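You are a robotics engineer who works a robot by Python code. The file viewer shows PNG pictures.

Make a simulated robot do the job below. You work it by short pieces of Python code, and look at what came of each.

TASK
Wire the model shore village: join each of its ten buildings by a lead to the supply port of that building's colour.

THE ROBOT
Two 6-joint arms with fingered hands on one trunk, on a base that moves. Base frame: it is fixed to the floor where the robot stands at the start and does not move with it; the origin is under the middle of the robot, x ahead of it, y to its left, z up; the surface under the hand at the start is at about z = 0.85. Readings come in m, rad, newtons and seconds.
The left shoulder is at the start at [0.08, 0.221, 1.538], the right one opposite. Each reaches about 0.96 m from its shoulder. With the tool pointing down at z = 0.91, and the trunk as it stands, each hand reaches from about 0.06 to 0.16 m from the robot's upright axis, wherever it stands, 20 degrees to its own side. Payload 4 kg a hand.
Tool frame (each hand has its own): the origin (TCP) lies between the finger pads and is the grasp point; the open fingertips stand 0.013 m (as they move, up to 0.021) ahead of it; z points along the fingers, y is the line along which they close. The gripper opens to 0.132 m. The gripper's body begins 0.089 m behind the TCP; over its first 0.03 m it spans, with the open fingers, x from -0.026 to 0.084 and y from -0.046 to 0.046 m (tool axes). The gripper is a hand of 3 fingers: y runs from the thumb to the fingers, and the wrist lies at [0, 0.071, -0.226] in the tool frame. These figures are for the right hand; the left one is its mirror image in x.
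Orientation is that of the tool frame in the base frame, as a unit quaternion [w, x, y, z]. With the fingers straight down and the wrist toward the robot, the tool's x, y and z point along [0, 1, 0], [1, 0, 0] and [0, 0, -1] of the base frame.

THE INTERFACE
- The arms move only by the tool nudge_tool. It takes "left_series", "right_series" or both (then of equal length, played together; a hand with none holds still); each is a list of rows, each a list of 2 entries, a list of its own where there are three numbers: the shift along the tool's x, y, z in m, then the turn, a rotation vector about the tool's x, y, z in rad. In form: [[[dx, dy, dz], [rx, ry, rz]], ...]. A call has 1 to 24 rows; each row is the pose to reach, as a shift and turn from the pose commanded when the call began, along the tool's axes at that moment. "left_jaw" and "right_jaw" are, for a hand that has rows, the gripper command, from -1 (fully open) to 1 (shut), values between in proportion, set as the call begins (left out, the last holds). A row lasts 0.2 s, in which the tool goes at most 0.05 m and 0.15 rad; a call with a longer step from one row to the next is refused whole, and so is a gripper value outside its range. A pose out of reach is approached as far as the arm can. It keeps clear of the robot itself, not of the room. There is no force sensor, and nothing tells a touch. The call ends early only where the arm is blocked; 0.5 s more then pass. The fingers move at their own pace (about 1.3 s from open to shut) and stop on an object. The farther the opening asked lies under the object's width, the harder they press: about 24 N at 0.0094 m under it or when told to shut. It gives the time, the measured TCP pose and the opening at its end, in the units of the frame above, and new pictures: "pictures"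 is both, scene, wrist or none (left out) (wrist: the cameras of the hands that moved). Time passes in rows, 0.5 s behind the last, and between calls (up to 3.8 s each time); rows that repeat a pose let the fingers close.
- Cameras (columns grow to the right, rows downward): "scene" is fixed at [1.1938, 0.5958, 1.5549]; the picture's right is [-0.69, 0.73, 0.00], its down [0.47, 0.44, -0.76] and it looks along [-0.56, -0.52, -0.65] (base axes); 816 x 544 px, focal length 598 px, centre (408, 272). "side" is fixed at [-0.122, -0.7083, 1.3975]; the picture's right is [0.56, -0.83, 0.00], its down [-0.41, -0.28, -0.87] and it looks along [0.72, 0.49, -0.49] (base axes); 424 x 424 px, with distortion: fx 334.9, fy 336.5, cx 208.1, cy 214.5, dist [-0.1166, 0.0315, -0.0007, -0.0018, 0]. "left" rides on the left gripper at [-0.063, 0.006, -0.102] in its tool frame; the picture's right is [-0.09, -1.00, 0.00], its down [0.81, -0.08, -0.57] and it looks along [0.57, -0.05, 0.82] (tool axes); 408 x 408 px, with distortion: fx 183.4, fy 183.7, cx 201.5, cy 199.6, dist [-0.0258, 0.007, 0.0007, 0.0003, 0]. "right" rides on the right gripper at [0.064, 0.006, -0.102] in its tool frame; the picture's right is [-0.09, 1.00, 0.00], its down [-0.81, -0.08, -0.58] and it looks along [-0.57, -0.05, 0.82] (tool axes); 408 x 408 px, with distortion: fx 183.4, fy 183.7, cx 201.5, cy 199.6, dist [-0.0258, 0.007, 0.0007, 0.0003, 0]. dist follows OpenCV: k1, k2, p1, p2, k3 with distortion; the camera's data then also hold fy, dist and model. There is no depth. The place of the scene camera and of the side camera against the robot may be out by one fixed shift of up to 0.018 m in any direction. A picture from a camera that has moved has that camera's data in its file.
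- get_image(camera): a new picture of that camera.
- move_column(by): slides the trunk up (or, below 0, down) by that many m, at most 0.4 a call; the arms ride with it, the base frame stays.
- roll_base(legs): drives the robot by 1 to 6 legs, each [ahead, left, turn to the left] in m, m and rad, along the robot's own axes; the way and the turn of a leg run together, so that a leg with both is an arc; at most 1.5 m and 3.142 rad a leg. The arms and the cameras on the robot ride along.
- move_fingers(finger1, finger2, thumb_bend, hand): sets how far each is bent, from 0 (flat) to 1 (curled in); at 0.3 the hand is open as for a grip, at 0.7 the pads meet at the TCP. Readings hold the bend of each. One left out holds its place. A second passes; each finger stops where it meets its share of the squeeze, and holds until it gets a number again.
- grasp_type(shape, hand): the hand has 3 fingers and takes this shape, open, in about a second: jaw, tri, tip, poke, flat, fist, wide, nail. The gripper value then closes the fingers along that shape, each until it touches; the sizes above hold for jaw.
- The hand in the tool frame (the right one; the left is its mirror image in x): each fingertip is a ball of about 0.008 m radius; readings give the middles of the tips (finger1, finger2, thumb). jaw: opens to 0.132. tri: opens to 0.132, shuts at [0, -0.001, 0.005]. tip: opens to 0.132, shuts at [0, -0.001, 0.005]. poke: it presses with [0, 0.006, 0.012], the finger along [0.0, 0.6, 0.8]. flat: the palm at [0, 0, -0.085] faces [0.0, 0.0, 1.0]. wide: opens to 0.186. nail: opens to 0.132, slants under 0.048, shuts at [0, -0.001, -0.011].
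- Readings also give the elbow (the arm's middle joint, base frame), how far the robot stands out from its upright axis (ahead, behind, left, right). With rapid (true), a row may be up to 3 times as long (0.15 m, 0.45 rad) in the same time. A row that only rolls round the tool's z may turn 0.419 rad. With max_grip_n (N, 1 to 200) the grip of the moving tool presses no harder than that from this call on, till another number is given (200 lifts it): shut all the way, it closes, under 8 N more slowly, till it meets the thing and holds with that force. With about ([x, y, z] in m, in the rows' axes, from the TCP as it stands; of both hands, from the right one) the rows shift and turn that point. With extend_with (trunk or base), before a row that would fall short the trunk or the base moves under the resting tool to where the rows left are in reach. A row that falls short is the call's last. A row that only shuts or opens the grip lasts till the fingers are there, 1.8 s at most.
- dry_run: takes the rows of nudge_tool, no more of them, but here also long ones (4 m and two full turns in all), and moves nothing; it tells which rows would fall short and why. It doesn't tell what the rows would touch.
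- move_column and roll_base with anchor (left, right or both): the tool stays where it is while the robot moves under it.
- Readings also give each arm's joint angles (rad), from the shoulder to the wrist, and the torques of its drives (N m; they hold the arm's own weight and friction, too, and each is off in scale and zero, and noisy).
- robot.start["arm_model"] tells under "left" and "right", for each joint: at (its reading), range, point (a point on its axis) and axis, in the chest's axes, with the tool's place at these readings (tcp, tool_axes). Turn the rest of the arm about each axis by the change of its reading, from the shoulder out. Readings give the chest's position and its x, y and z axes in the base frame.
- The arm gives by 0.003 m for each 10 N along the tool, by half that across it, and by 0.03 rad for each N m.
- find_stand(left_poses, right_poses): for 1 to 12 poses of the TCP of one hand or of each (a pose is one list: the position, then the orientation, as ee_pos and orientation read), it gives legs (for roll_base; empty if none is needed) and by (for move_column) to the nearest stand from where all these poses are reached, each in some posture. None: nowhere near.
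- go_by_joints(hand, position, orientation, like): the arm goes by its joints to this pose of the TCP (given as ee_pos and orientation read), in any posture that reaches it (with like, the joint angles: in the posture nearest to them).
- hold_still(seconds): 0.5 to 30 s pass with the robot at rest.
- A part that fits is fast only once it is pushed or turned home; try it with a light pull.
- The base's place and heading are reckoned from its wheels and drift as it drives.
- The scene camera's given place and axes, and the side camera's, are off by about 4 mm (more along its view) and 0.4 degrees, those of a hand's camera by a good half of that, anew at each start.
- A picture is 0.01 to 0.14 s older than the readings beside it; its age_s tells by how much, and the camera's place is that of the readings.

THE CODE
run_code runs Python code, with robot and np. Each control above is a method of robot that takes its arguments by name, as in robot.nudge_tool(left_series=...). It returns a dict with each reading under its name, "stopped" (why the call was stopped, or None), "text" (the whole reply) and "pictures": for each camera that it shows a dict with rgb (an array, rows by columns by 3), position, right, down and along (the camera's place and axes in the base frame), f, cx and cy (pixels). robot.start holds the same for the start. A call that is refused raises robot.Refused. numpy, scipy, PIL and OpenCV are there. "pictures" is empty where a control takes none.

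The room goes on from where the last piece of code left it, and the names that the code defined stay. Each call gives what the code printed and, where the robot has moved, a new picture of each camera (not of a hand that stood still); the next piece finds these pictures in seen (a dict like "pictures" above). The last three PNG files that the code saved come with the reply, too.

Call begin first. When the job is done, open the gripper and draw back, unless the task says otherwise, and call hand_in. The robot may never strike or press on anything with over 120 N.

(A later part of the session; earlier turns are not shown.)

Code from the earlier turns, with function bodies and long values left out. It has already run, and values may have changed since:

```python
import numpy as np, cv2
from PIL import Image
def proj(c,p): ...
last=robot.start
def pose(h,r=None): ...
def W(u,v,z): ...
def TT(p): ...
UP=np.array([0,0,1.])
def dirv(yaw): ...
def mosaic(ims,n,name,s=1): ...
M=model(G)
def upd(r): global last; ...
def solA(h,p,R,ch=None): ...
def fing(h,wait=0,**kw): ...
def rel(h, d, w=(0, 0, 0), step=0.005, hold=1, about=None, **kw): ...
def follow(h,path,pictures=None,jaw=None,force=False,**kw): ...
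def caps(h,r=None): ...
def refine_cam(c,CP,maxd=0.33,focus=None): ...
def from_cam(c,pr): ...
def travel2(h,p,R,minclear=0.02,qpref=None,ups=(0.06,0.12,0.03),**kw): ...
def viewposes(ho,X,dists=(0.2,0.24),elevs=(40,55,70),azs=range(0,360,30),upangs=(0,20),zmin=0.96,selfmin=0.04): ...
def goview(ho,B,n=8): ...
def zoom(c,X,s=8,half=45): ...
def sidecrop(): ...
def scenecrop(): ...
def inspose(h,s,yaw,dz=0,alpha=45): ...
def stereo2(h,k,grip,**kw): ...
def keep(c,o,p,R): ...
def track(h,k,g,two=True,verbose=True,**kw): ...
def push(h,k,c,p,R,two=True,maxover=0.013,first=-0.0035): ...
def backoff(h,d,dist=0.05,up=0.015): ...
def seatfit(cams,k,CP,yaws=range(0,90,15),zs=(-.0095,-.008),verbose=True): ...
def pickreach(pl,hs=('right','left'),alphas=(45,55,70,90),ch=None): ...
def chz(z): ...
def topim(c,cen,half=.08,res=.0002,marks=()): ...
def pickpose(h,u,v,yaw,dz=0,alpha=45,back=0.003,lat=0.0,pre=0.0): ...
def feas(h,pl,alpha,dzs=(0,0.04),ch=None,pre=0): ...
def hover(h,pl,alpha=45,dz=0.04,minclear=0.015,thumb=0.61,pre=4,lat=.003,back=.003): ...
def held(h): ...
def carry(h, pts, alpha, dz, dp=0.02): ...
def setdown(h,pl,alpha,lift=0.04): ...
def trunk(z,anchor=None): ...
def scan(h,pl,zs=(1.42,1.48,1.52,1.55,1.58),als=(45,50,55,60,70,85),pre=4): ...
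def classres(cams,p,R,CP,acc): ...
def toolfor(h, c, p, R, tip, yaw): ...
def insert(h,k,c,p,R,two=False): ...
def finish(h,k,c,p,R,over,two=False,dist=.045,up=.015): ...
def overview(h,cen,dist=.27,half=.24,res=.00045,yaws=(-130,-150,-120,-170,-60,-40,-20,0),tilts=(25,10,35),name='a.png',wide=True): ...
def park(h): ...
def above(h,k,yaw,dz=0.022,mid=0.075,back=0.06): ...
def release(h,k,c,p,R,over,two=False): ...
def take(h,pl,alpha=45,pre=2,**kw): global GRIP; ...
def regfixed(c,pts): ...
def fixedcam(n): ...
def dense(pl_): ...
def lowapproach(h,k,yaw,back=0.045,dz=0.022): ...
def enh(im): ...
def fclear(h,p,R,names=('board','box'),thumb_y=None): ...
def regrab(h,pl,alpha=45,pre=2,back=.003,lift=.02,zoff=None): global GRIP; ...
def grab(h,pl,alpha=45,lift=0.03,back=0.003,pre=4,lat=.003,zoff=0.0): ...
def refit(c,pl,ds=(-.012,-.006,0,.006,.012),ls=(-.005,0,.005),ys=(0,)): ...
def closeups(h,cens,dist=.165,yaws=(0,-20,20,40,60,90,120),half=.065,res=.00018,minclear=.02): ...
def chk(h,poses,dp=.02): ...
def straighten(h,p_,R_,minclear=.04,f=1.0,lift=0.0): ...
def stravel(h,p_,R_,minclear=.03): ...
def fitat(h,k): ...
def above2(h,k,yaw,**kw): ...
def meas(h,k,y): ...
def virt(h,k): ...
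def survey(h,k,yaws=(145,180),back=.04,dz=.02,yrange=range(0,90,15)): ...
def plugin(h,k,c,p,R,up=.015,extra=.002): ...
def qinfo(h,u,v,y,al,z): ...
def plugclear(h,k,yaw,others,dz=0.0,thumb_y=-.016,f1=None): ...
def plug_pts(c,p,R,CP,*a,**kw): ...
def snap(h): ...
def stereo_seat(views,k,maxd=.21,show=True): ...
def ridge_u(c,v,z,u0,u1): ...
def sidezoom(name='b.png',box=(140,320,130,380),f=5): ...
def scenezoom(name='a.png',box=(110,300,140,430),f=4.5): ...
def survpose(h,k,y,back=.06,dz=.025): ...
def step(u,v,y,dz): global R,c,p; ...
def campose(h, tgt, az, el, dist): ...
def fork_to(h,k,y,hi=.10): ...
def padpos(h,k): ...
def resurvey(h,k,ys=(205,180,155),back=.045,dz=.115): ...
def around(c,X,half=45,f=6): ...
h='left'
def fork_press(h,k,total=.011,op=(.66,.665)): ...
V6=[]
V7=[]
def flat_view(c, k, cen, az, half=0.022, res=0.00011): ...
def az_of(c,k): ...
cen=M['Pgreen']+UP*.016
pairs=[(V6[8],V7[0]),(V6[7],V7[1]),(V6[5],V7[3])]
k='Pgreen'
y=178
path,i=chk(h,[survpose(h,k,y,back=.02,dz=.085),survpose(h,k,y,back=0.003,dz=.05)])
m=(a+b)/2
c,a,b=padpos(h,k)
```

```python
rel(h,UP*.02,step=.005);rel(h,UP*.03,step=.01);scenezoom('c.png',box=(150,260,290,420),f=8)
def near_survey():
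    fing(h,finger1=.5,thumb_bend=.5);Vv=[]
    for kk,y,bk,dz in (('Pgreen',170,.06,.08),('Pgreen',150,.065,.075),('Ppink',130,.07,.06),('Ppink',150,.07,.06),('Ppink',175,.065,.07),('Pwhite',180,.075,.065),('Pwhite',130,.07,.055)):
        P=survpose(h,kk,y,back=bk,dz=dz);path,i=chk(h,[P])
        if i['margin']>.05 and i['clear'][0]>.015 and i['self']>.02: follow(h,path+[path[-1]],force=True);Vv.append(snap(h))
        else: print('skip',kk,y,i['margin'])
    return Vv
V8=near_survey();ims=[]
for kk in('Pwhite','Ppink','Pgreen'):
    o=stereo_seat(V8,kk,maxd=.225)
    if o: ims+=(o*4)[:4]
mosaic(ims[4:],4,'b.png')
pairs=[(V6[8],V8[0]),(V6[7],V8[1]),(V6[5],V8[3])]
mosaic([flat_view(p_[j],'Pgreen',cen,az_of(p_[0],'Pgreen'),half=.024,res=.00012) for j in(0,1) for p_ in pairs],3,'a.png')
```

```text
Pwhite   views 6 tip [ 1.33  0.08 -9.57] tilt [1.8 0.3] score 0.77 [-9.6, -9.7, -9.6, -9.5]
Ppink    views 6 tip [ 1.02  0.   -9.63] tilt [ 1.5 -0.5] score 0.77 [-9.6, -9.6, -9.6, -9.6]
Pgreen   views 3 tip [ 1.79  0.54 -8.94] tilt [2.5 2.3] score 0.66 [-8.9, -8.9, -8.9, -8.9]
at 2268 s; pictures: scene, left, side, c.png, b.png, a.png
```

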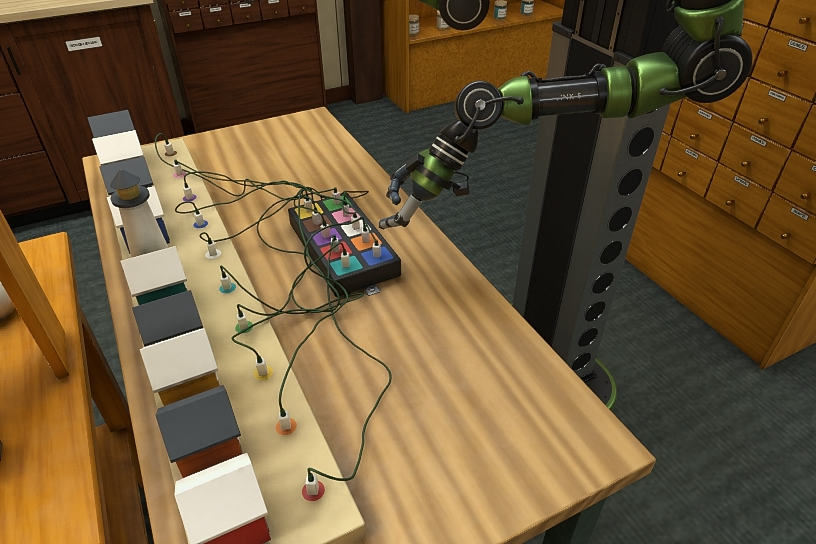

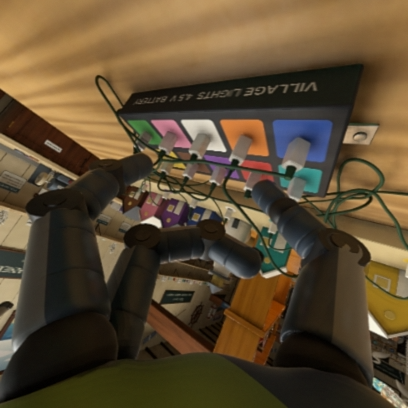

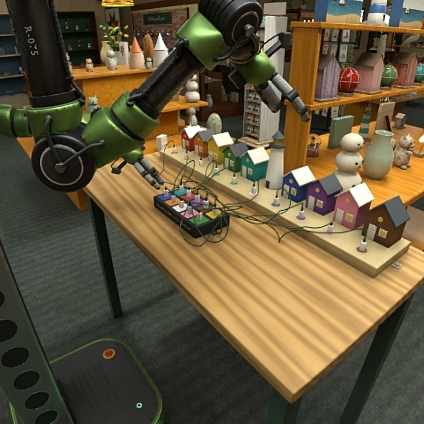

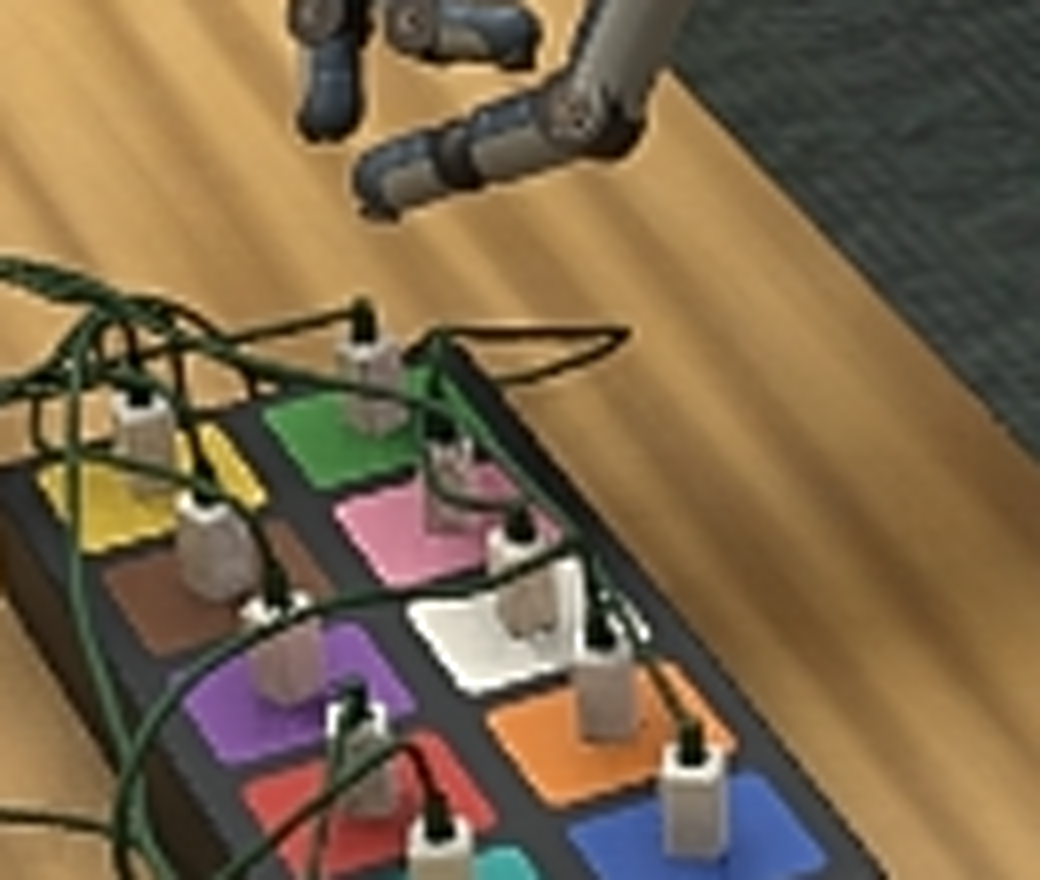

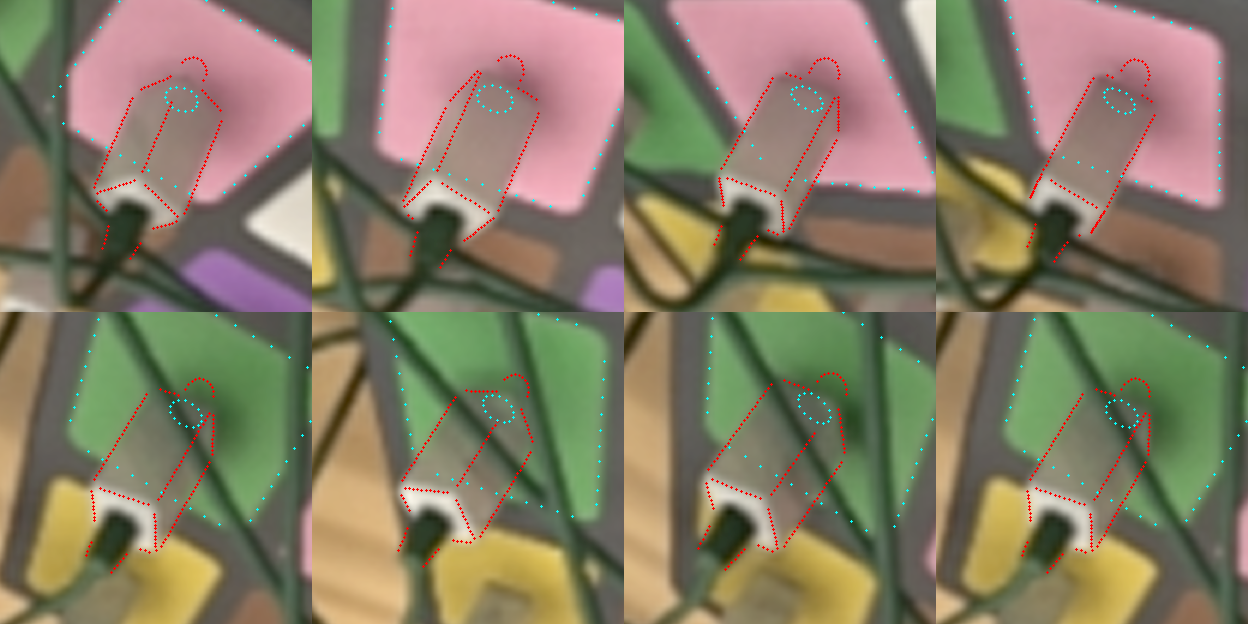

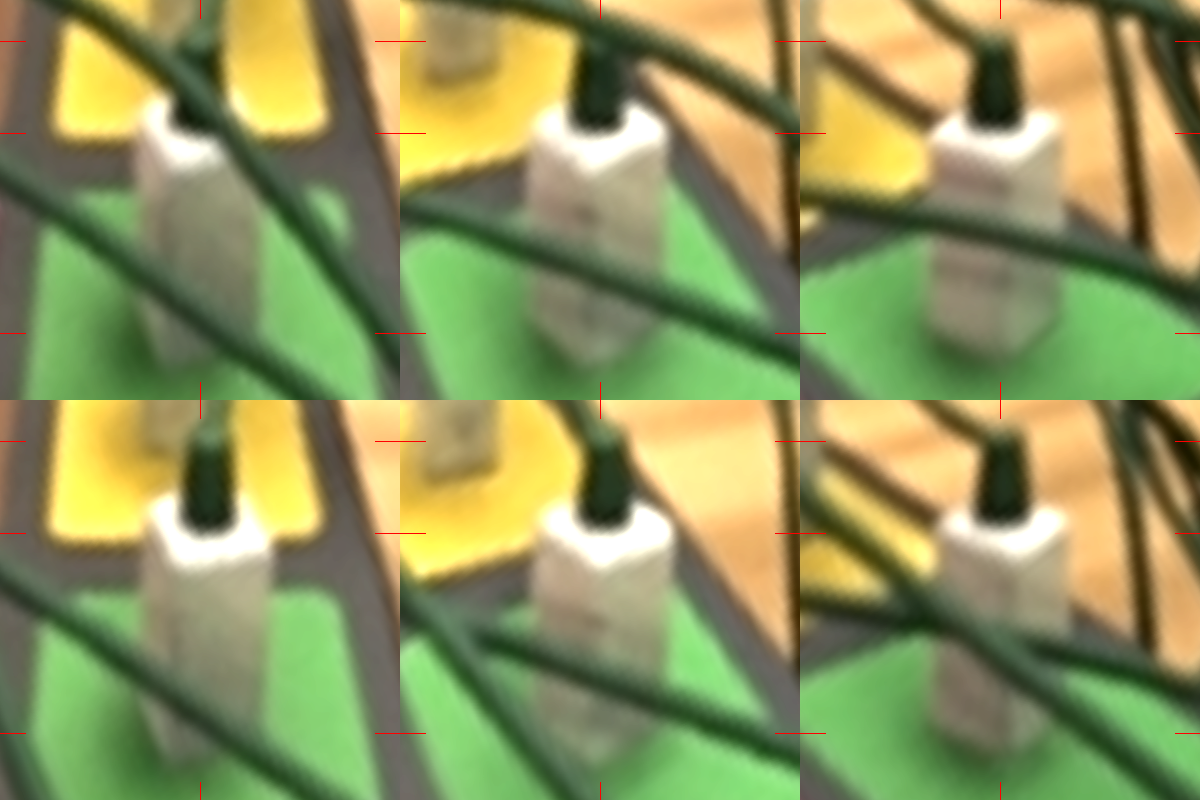

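```python
path,i=chk(h,[survpose(h,'Ppink',160,back=.06,dz=.10)]);follow(h,path+[path[-1]],force=True)
fing(h,finger1=.665,thumb_bend=.67)
path,i=chk(h,[survpose(h,k,y,back=.02,dz=.09),survpose(h,k,y,back=0.003,dz=.05)]);assert i['margin']>.05 and i['self']>.02
follow(h,path+[path[-1]],force=True);c,a,b=padpos(h,k)
m=(a+b)/2;rel(h,W(-.001,0,.046)-m,step=.006,hold=2);c,a,b=padpos(h,k)
m=(a+b)/2;rel(h,W(-.0005,0.0003,.0335)-m,step=.004,hold=2);c,a,b=padpos(h,k);print(TT(a)*1000,TT(b)*1000)
fing(h,finger1=.70,thumb_bend=.705,wait=.5);c,a,b=padpos(h,k);print('closed',TT(a)*1000,TT(b)*1000);ims=[c]
tot=0
for s in((a[2]+b[2])/2-.0305+.002,.003,.002):
    m=TT((a+b)/2);corr=np.clip(np.array([-.0003,.0003])-m[:2],-.001,.001)*.8
    rel(h,W(corr[0],corr[1]+.0003,-s),step=.002,hold=2);tot+=s;c,a,b=padpos(h,k);ims.append(c)
    print('pads',(TT(a)*1000).round(1),(TT(b)*1000).round(1),np.array(last[h+'_joint torques'])[[1,3,4,5]])
    if min(a[2],b[2])<.0245: break
mosaic([flat_view(dict(c_,CP=caps(h)),k,cen,az_of(c_,k),half=.024,res=.00016) for c_ in ims],4,'a.png')
```

```text
[  1.6408 -16.1049  35.1976] [-0.4253 15.9645 33.5559]
closed [ -0.4977 -10.0958  33.1798] [ 0.358  11.7582 35.6756]
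pads [ -0.3 -10.1  30.5] [ 1.2  9.9 32.1] [10.95  4.54 -0.16  0.  ]
pads [ -1.5 -11.6  28.7] [ 0.2  9.8 30.8] [ 8.2   2.96  0.67 -0.1 ]
pads [ -1.  -10.6  28.7] [ 1.5 12.3 28.4] [ 4.7   0.    1.17 -0.79]
at 2281 s; pictures: scene, left, side, a.png
```

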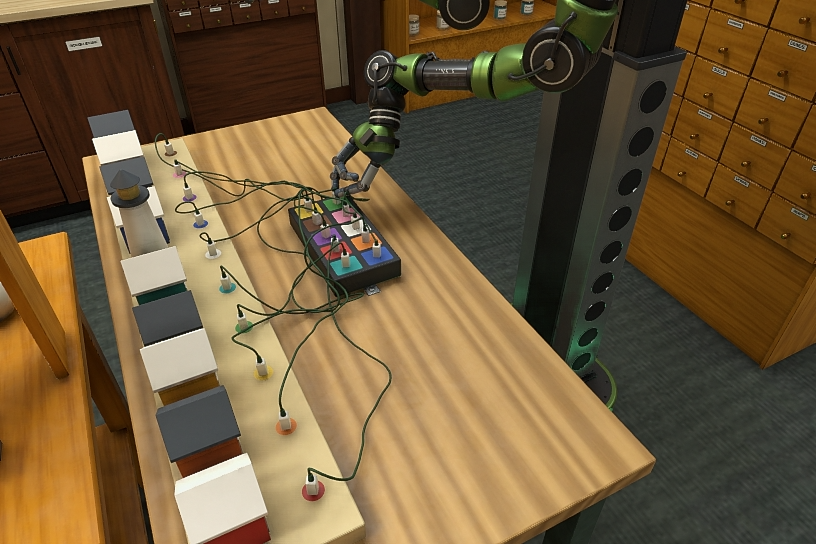

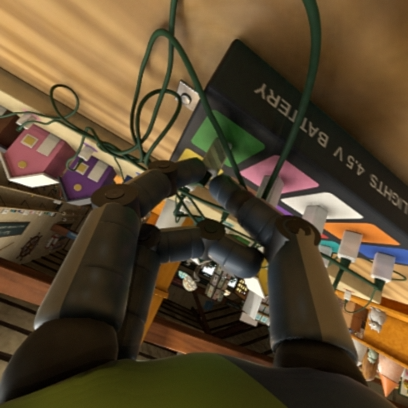

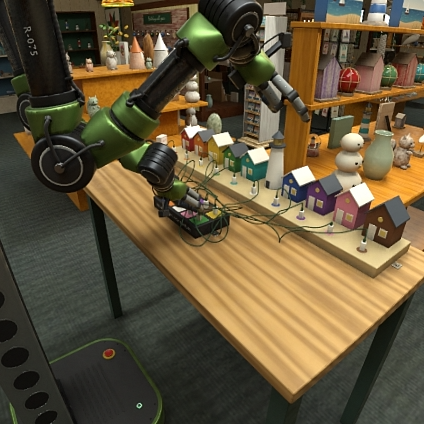

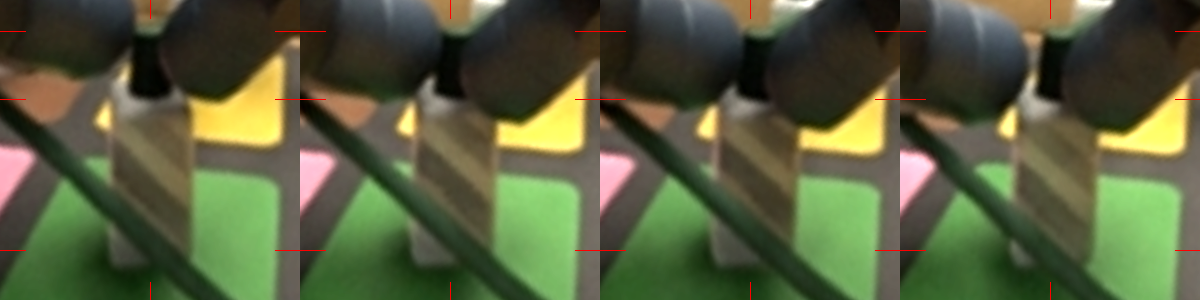

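```python
ims=[c]
rel(h,W(0,.0005,.003),step=.002,hold=2);c,a,b=padpos(h,k);ims.append(c);print('pads',(TT(a)*1000).round(1),(TT(b)*1000).round(1),np.array(last[h+'_joint torques'])[[1,3,4,5]])
rel(h,W(0,-.0005,.003),step=.002,hold=2);c,a,b=padpos(h,k);ims.append(c);print('pads',(TT(a)*1000).round(1),(TT(b)*1000).round(1),np.array(last[h+'_joint torques'])[[1,3,4,5]])
fing(h,finger1=.665,thumb_bend=.67);c,a,b=padpos(h,k);ims.append(c);print('pads',(TT(a)*1000).round(1),(TT(b)*1000).round(1))
mosaic([flat_view(dict(c_,CP=caps(h)),k,cen,az_of(c_,k),half=.024,res=.00016) for c_ in ims],4,'c.png')
rel(h,UP*.02,step=.005);rel(h,UP*.03,step=.01)
V9=near_survey();ims=[]
for kk in('Pwhite','Ppink','Pgreen'):
    o=stereo_seat(V9,kk,maxd=.225)
    if o: ims+=(o*4)[:4]
mosaic(ims[4:],4,'b.png')
pairs=[(V6[8],V9[0]),(V6[7],V9[1]),(V6[5],V9[3])]
mosaic([flat_view(p_[j],'Pgreen',cen,az_of(p_[0],'Pgreen'),half=.024,res=.00012) for j in(0,1) for p_ in pairs],3,'a.png')
```

```text
pads [ -1.9 -10.2  29. ] [-0.2  9.5 32.8] [ 9.54  3.27  0.3  -0.23]
pads [-1.9 -9.5 29.2] [ 0.8 14.2 30.1] [ 9.05  3.61 -0.17 -0.7 ]
pads [ -0.7 -13.1  30.6] [-0.5 17.5 28.9]
Pwhite   views 6 tip [ 1.09  0.1  -9.61] tilt [1.4 0.3] score 0.77 [-9.6, -9.6, -9.6, -9.7]
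Ppink    views 6 tip [ 0.91  0.01 -9.66] tilt [ 1.1 -0.6] score 0.77 [-9.7, -9.6, -9.6, -9.6]
Pgreen   views 3 tip [ 1.85  0.8  -8.96] tilt [4.6 0.5] score 0.66 [-9.0, -9.2, -9.3, -9.4]
at 2299 s; pictures: scene, left, side, c.png, b.png, a.png
```

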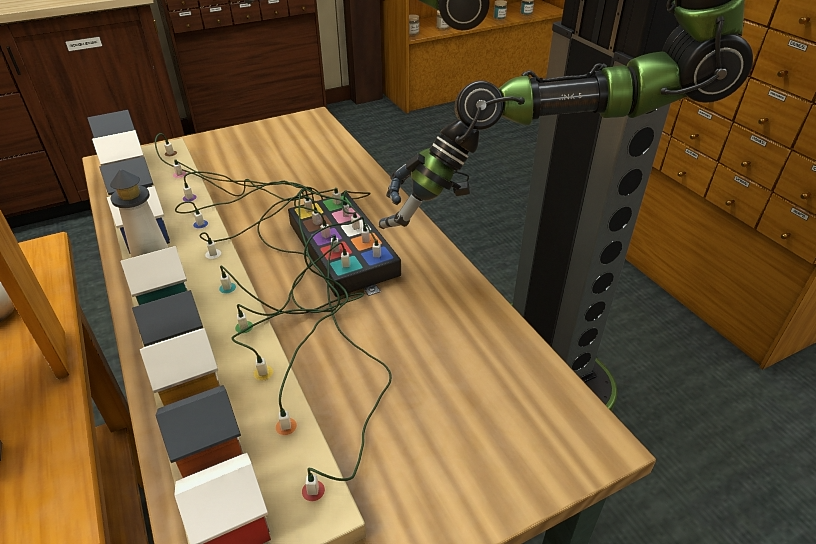

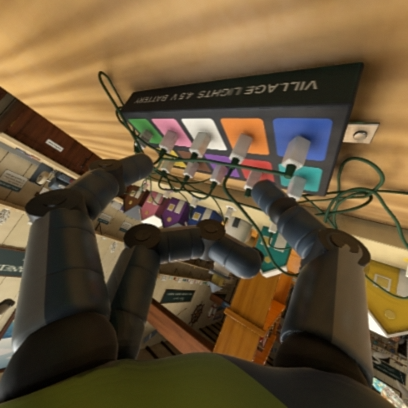

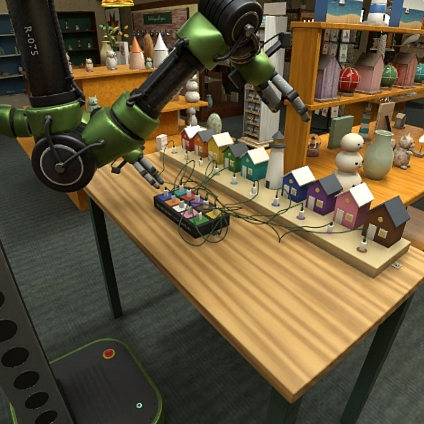

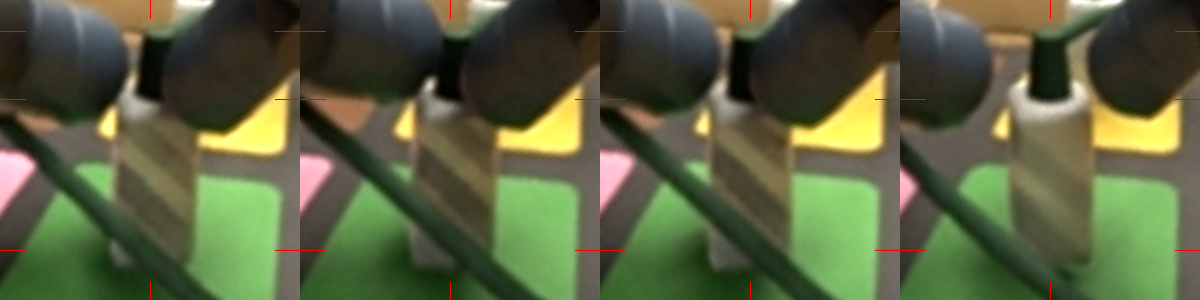

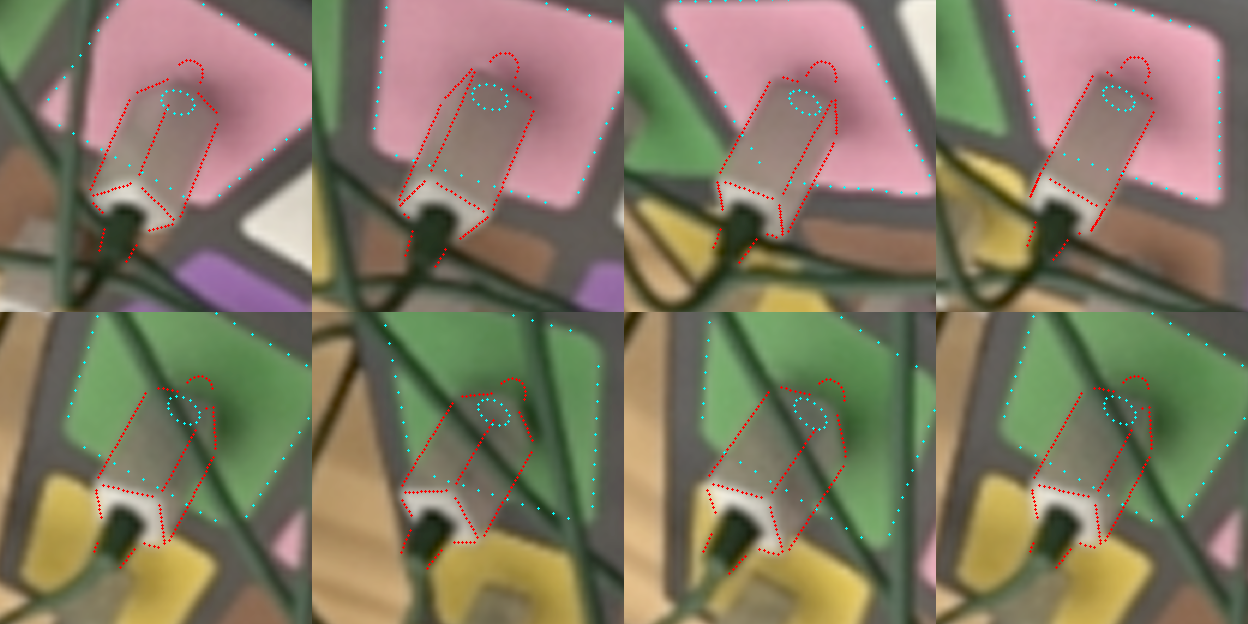

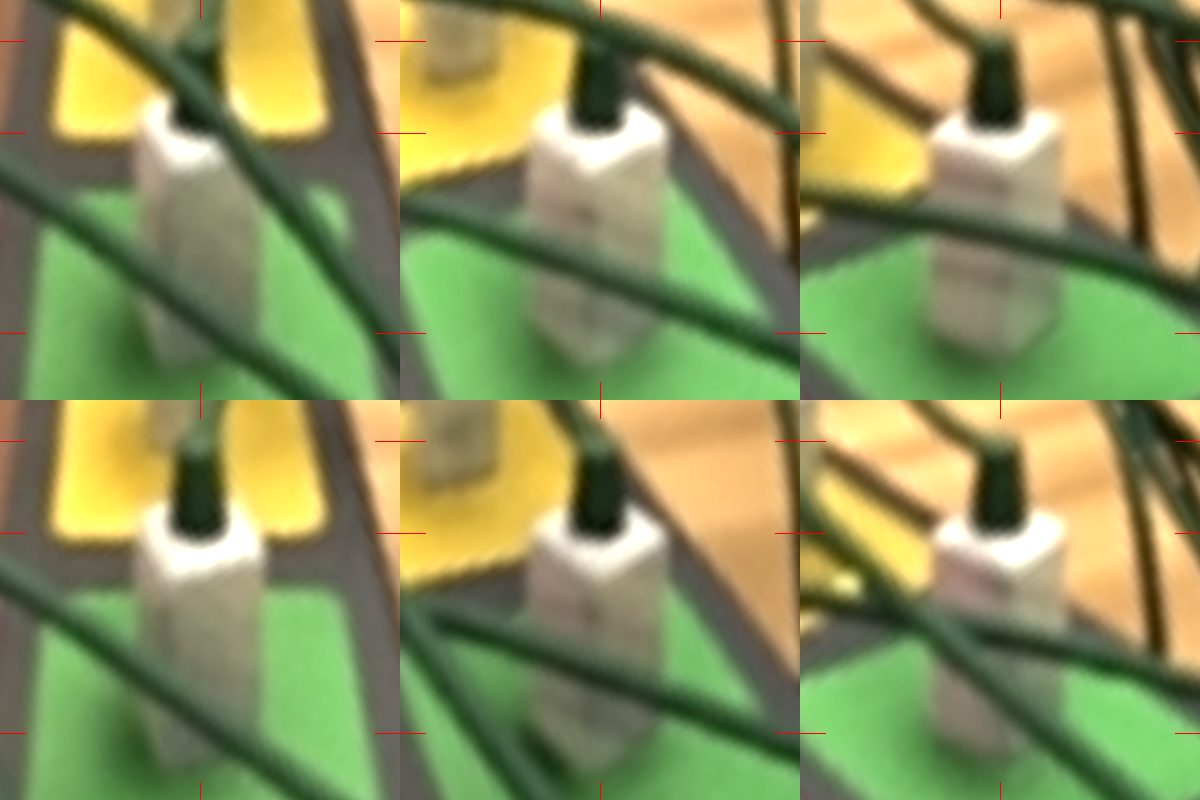

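```python
path,i=chk(h,[survpose(h,'Pblue',150,back=.09,dz=.14),(W(.62,.50,1.15),survpose(h,'Pblue',150)[1])]);print(i['margin'],i['clear']);follow(h,path+[path[-1]],force=True)
h='right';fing(h,finger1=.45,thumb_bend=.45)
P=survpose(h,k,200,back=.04,dz=.18);travel2(h,*P,minclear=.08,qpref=solA(h,*P))
V10=[]
for y,bk,dz in ((175,.05,.105),(195,.05,.105),(215,.05,.10),(235,.05,.10),(255,.05,.10)):
    P=survpose(h,k,y,back=bk,dz=dz);path,i=chk(h,[P])
    if i['margin']>.04 and i['clear'][0]>.03 and i['self']>.02 and i['err']<2e-3: follow(h,path+[path[-1]],force=True);V10.append(snap(h))
    else: print('skip',y,i['margin'])
o=stereo_seat(V10,k,maxd=.225);stereo_seat(V10+V9,k,maxd=.225);stereo_seat(V10+V9,'Ppink',maxd=.225);mosaic((o*4)[:4] if len(o)<5 else o[1:5],4,'a.png')
mosaic([flat_view(c_,k,cen,az_of(c_,k),half=.024,res=.00016) for c_ in (V10*4)[:4] if True] if len(V10)<5 else [flat_view(c_,k,cen,az_of(c_,k),half=.024,res=.00016) for c_ in V10[1:5]],4,'b.png')
```

```text
-0.068 (0.0659, 'box', 2)
Pgreen   views 3 tip [ 0.89  0.76 -9.04] tilt [2.6 1.9] score 0.78 [-9.0, -9.1, -9.1, -9.6]
Pgreen   views 6 tip [ 0.92  0.56 -9.49] tilt [2.  0.6] score 0.69 [-9.5, -9.5, -9.7, -9.7]
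Ppink    views 7 tip [ 0.84  0.04 -9.72] tilt [ 1.1 -0.5] score 0.77 [-9.7, -9.7, -9.7, -9.7]
at 2319 s; pictures: scene, right, left, side, a.png, b.png
```

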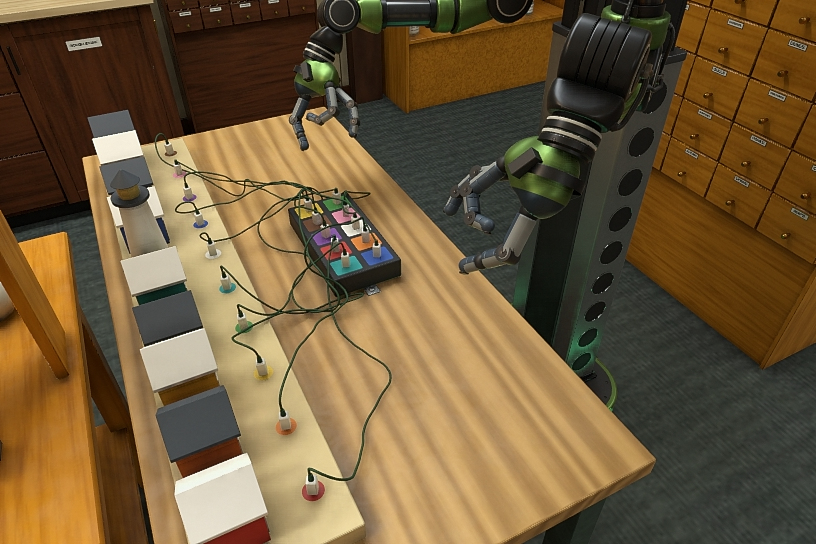

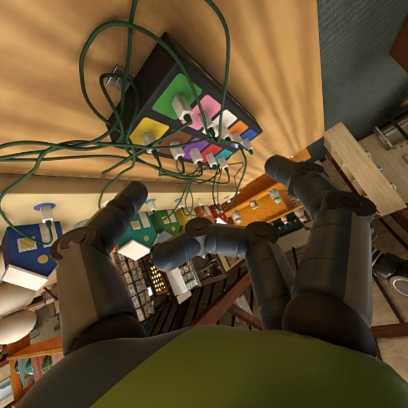

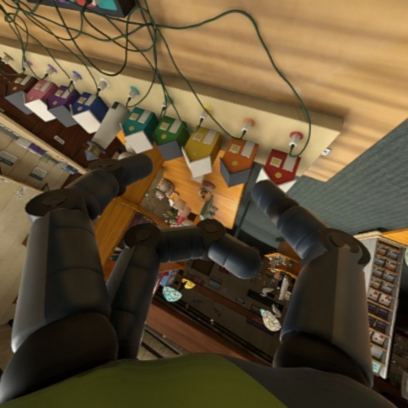

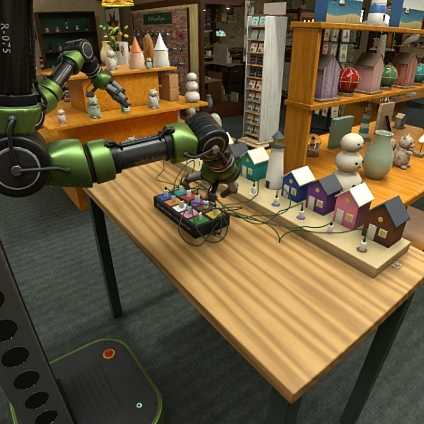

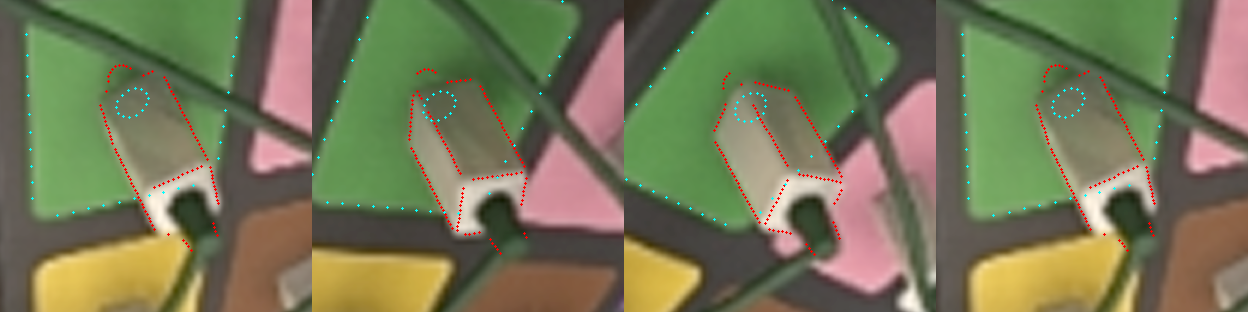

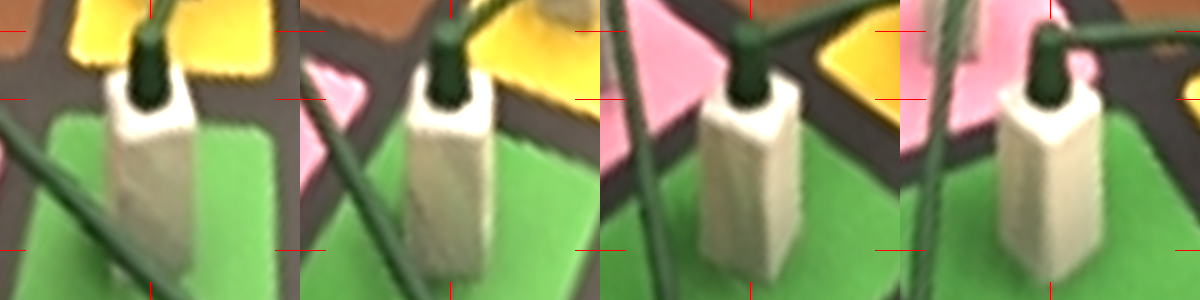

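```python
print(pose('right'))
r=rel('right',UP*.12,step=.03)
print(pose('right'))
print(last['text'][:1500])
```

```text
(array([ 0.5384, -0.2393,  1.0126]), array([[-0.7458, -0.5574,  0.3648],
       [-0.2623,  0.7491,  0.6083],
       [-0.6123,  0.358 , -0.7049]]))
(array([ 0.5399, -0.2387,  1.1317]), array([[-0.7481, -0.5527,  0.3673],
       [-0.2603,  0.7535,  0.6038],
       [-0.6105,  0.3561, -0.7075]]))
t: 2320.6
left_ee_pos: [0.7519, 0.2632, 1.1479]
left_orientation: [0.254, 0.906, -0.179, 0.286]
left_grip_width: 0.0686
left_shape: fingers
left_bend: [0.5, 1.0, 0.5]
left_fingertips: [[-0.0121, 0.0404, 0.0047], [0.0124, -0.022, -0.0442], [0.0013, -0.0418, 0.0033]]
left_joint angles: [0.681, -0.103, 0.0, 2.175, 0.136, -1.396, -2.047]
left_joint torques: [-0.9, 7.41, 1.42, 6.93, 0.22, 0.6, 0.31]
left_elbow: [0.3227, 0.2261, 1.1994]
right_ee_pos: [0.5399, -0.2387, 1.1317]
right_orientation: [0.273, -0.227, 0.896, 0.268]
right_grip_width: 0.0857
right_shape: fingers
right_bend: [0.45, 1.0, 0.45]
right_fingertips: [[0.0123, 0.0488, 0.0046], [-0.012, -0.0222, -0.0436], [0.0, -0.0514, 0.0035]]
right_joint angles: [0.169, -0.248, 0.0, 2.257, 0.297, -1.379, -2.286]
right_joint torques: [1.86, 7.02, 2.78, 6.19, 0.02, 0.64, 0.18]
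right_elbow: [0.1299, -0.1658, 1.2061]
right joints allow a turn about the tool's z of: [0.873, -0.524]
trunk travel left (down, up): [-0.833, 0.007]
robot x, y, heading: [0.1789, 0.0419, -0.332]
stands out: [0.498, 0.29, 0.497, 0.318]
chest position: [0.1761, 0.0411, 1.5789]
chest axes: [[0.9454, -0.3259, -0.0013], [0.3259, 0.9454, -0.0003], [0.0013, -0.0001, 1.0]]
at 2321 s; pictures: scene, right, side
```

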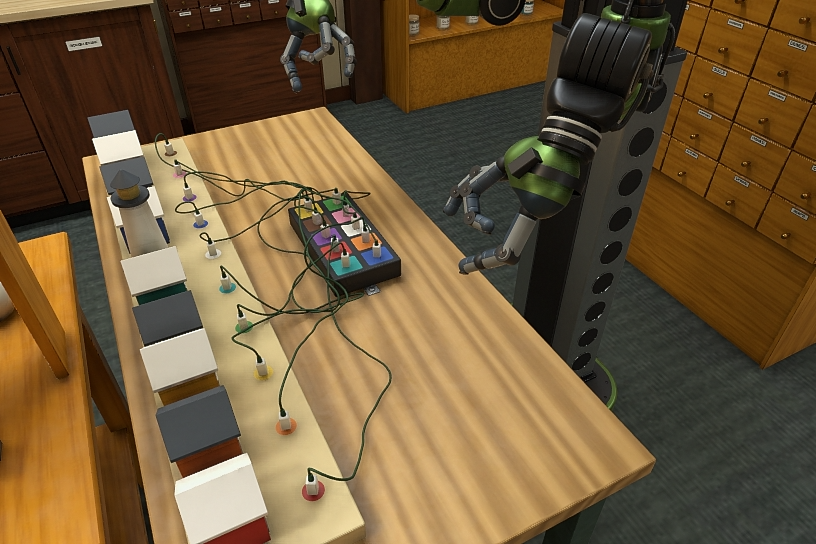

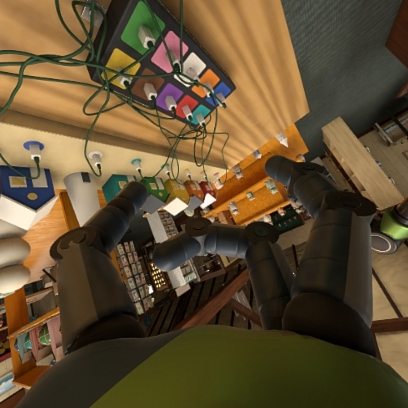

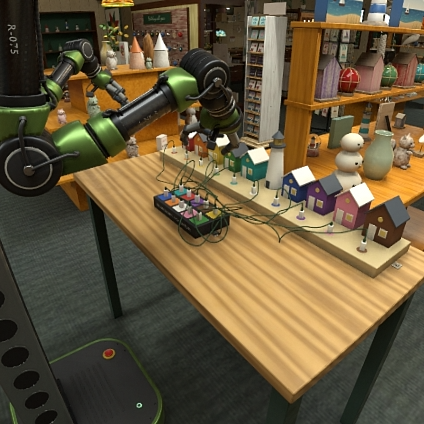

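```python
try:
    r=park('right')
except Exception as e:
    print('ERR',repr(e))
print(pose('right'))
```

```text
(array([ 0.518 , -0.4503,  1.2396]), array([[ 0.5901, -0.6377,  0.4952],
       [-0.4912, -0.7703, -0.4067],
       [ 0.6407, -0.0032, -0.7678]]))
at 2329 s; pictures: scene, right, side
```

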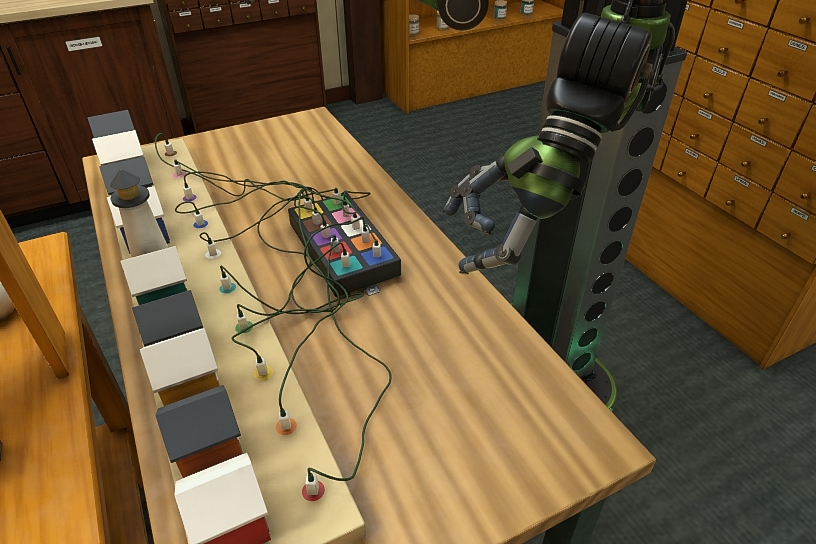

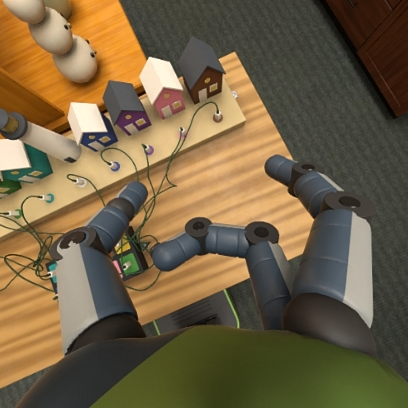

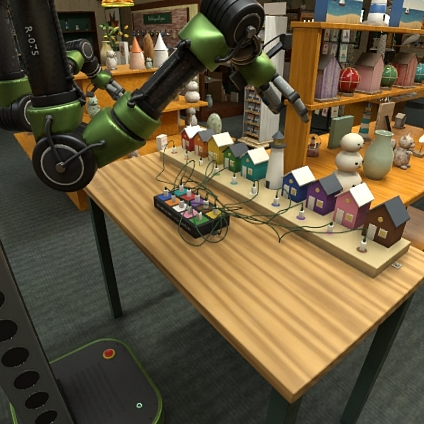

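```python
for h in ('right','left'):
    upd(robot.grasp_type(shape='jaw',hand=h))
upd(robot.hold_still(seconds=5))
print(last['text'][:900])
scenezoom('a.png',box=(110,520,120,430),f=2.8)
scenezoom('c.png',box=(165,320,250,420),f=6)
sidezoom('b.png',box=(110,300,130,424),f=4.2)
```

```text
t: 2335.5
left_ee_pos: [0.7517, 0.263, 1.148]
left_orientation: [0.254, 0.906, -0.179, 0.286]
left_grip_width: 0.1318
left_shape: jaw
left_bend: [0.3, 0.3, 0.27]
left_fingertips: [[-0.0116, 0.0741, 0.0062], [0.0122, 0.0736, 0.0046], [-0.0001, -0.075, 0.0042]]
left_joint angles: [0.682, -0.103, 0.0, 2.176, 0.136, -1.396, -2.047]
left_joint torques: [-1.62, 8.09, 1.11, 6.44, 0.2, 0.68, 0.36]
left_elbow: [0.3227, 0.2261, 1.1994]
right_ee_pos: [0.518, -0.4503, 1.2395]
right_orientation: [0.114, 0.884, -0.319, 0.321]
right_grip_width: 0.1319
right_shape: jaw
right_bend: [0.3, 0.3, 0.26]
right_fingertips: [[0.0122, 0.0741, 0.0042], [-0.0117, 0.0742, 0.0046], [-0.0002, -0.0748, 0.0039]]
right_joint angles: [0.552, -0.066, 0.0, 2.403, 0.826, -1.717, 1.517]
right_joint torques: [1.2, 8.54, 2.54, 5.22, 0.14, 0.87, -0.13]
right_elbow: [0.1853, -0.1991, 1.2052]
trunk travel left (down, up): [-0.833,
at 2336 s; pictures: scene, right, left, side, a.png, c.png, b.png
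```

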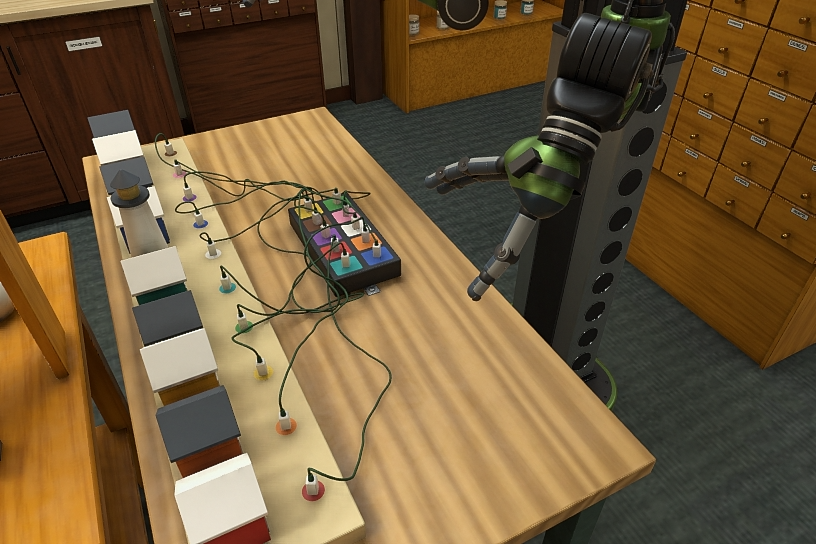

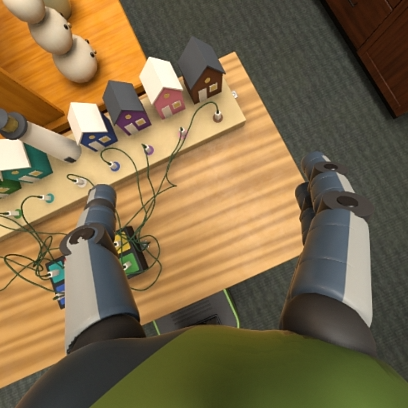

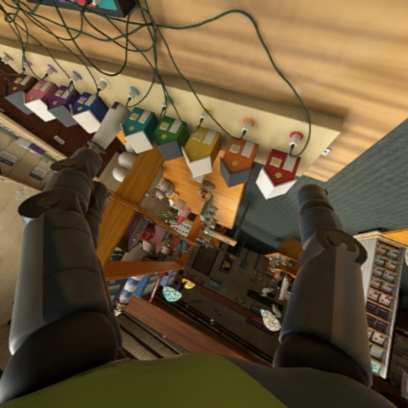

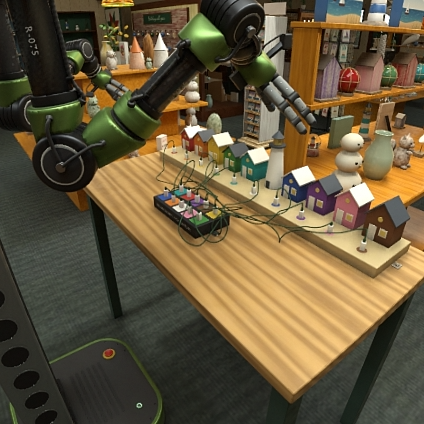

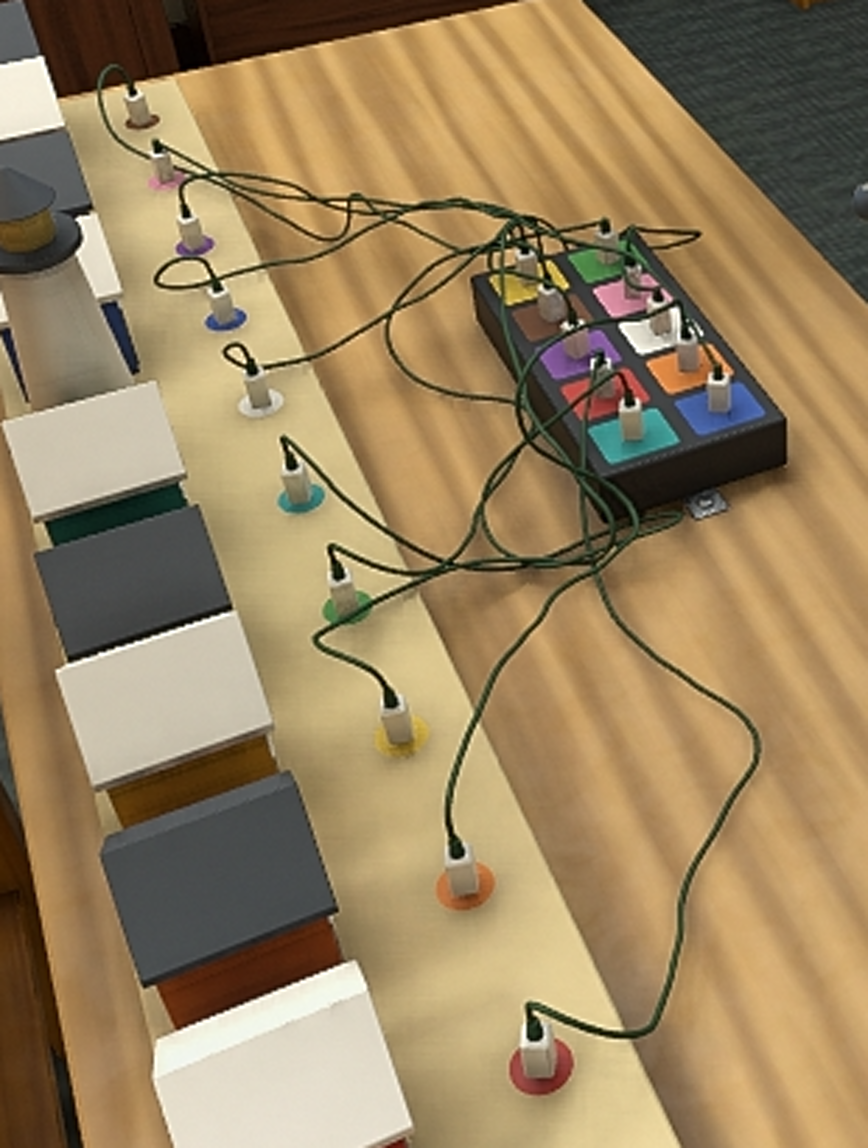

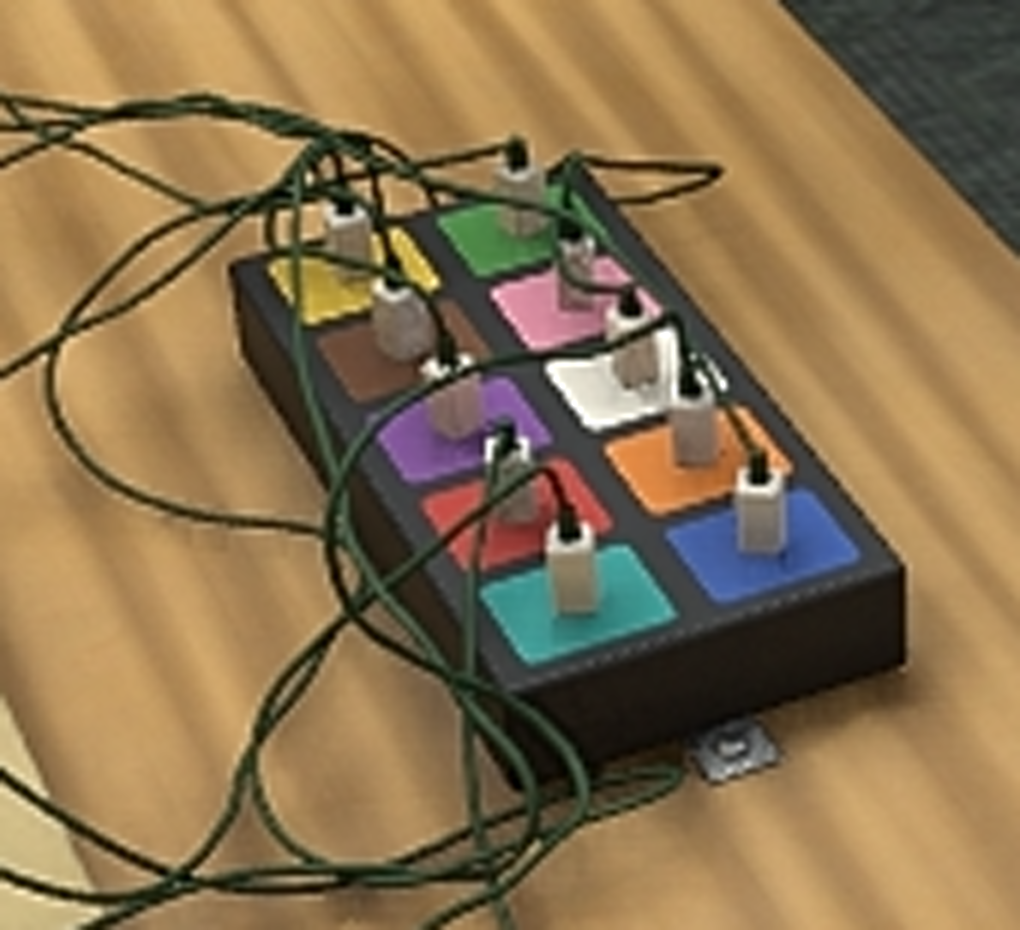

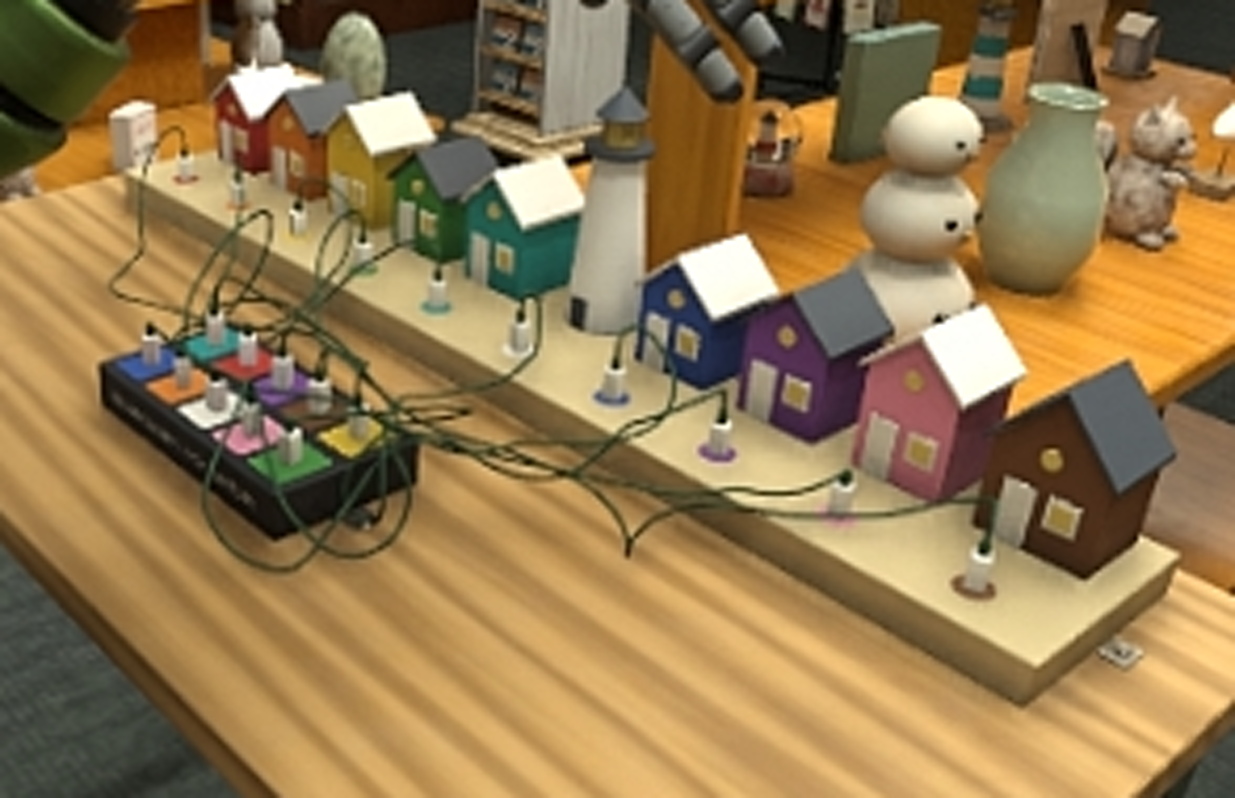

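Request:
hand_in()

```text
Handed in.
```

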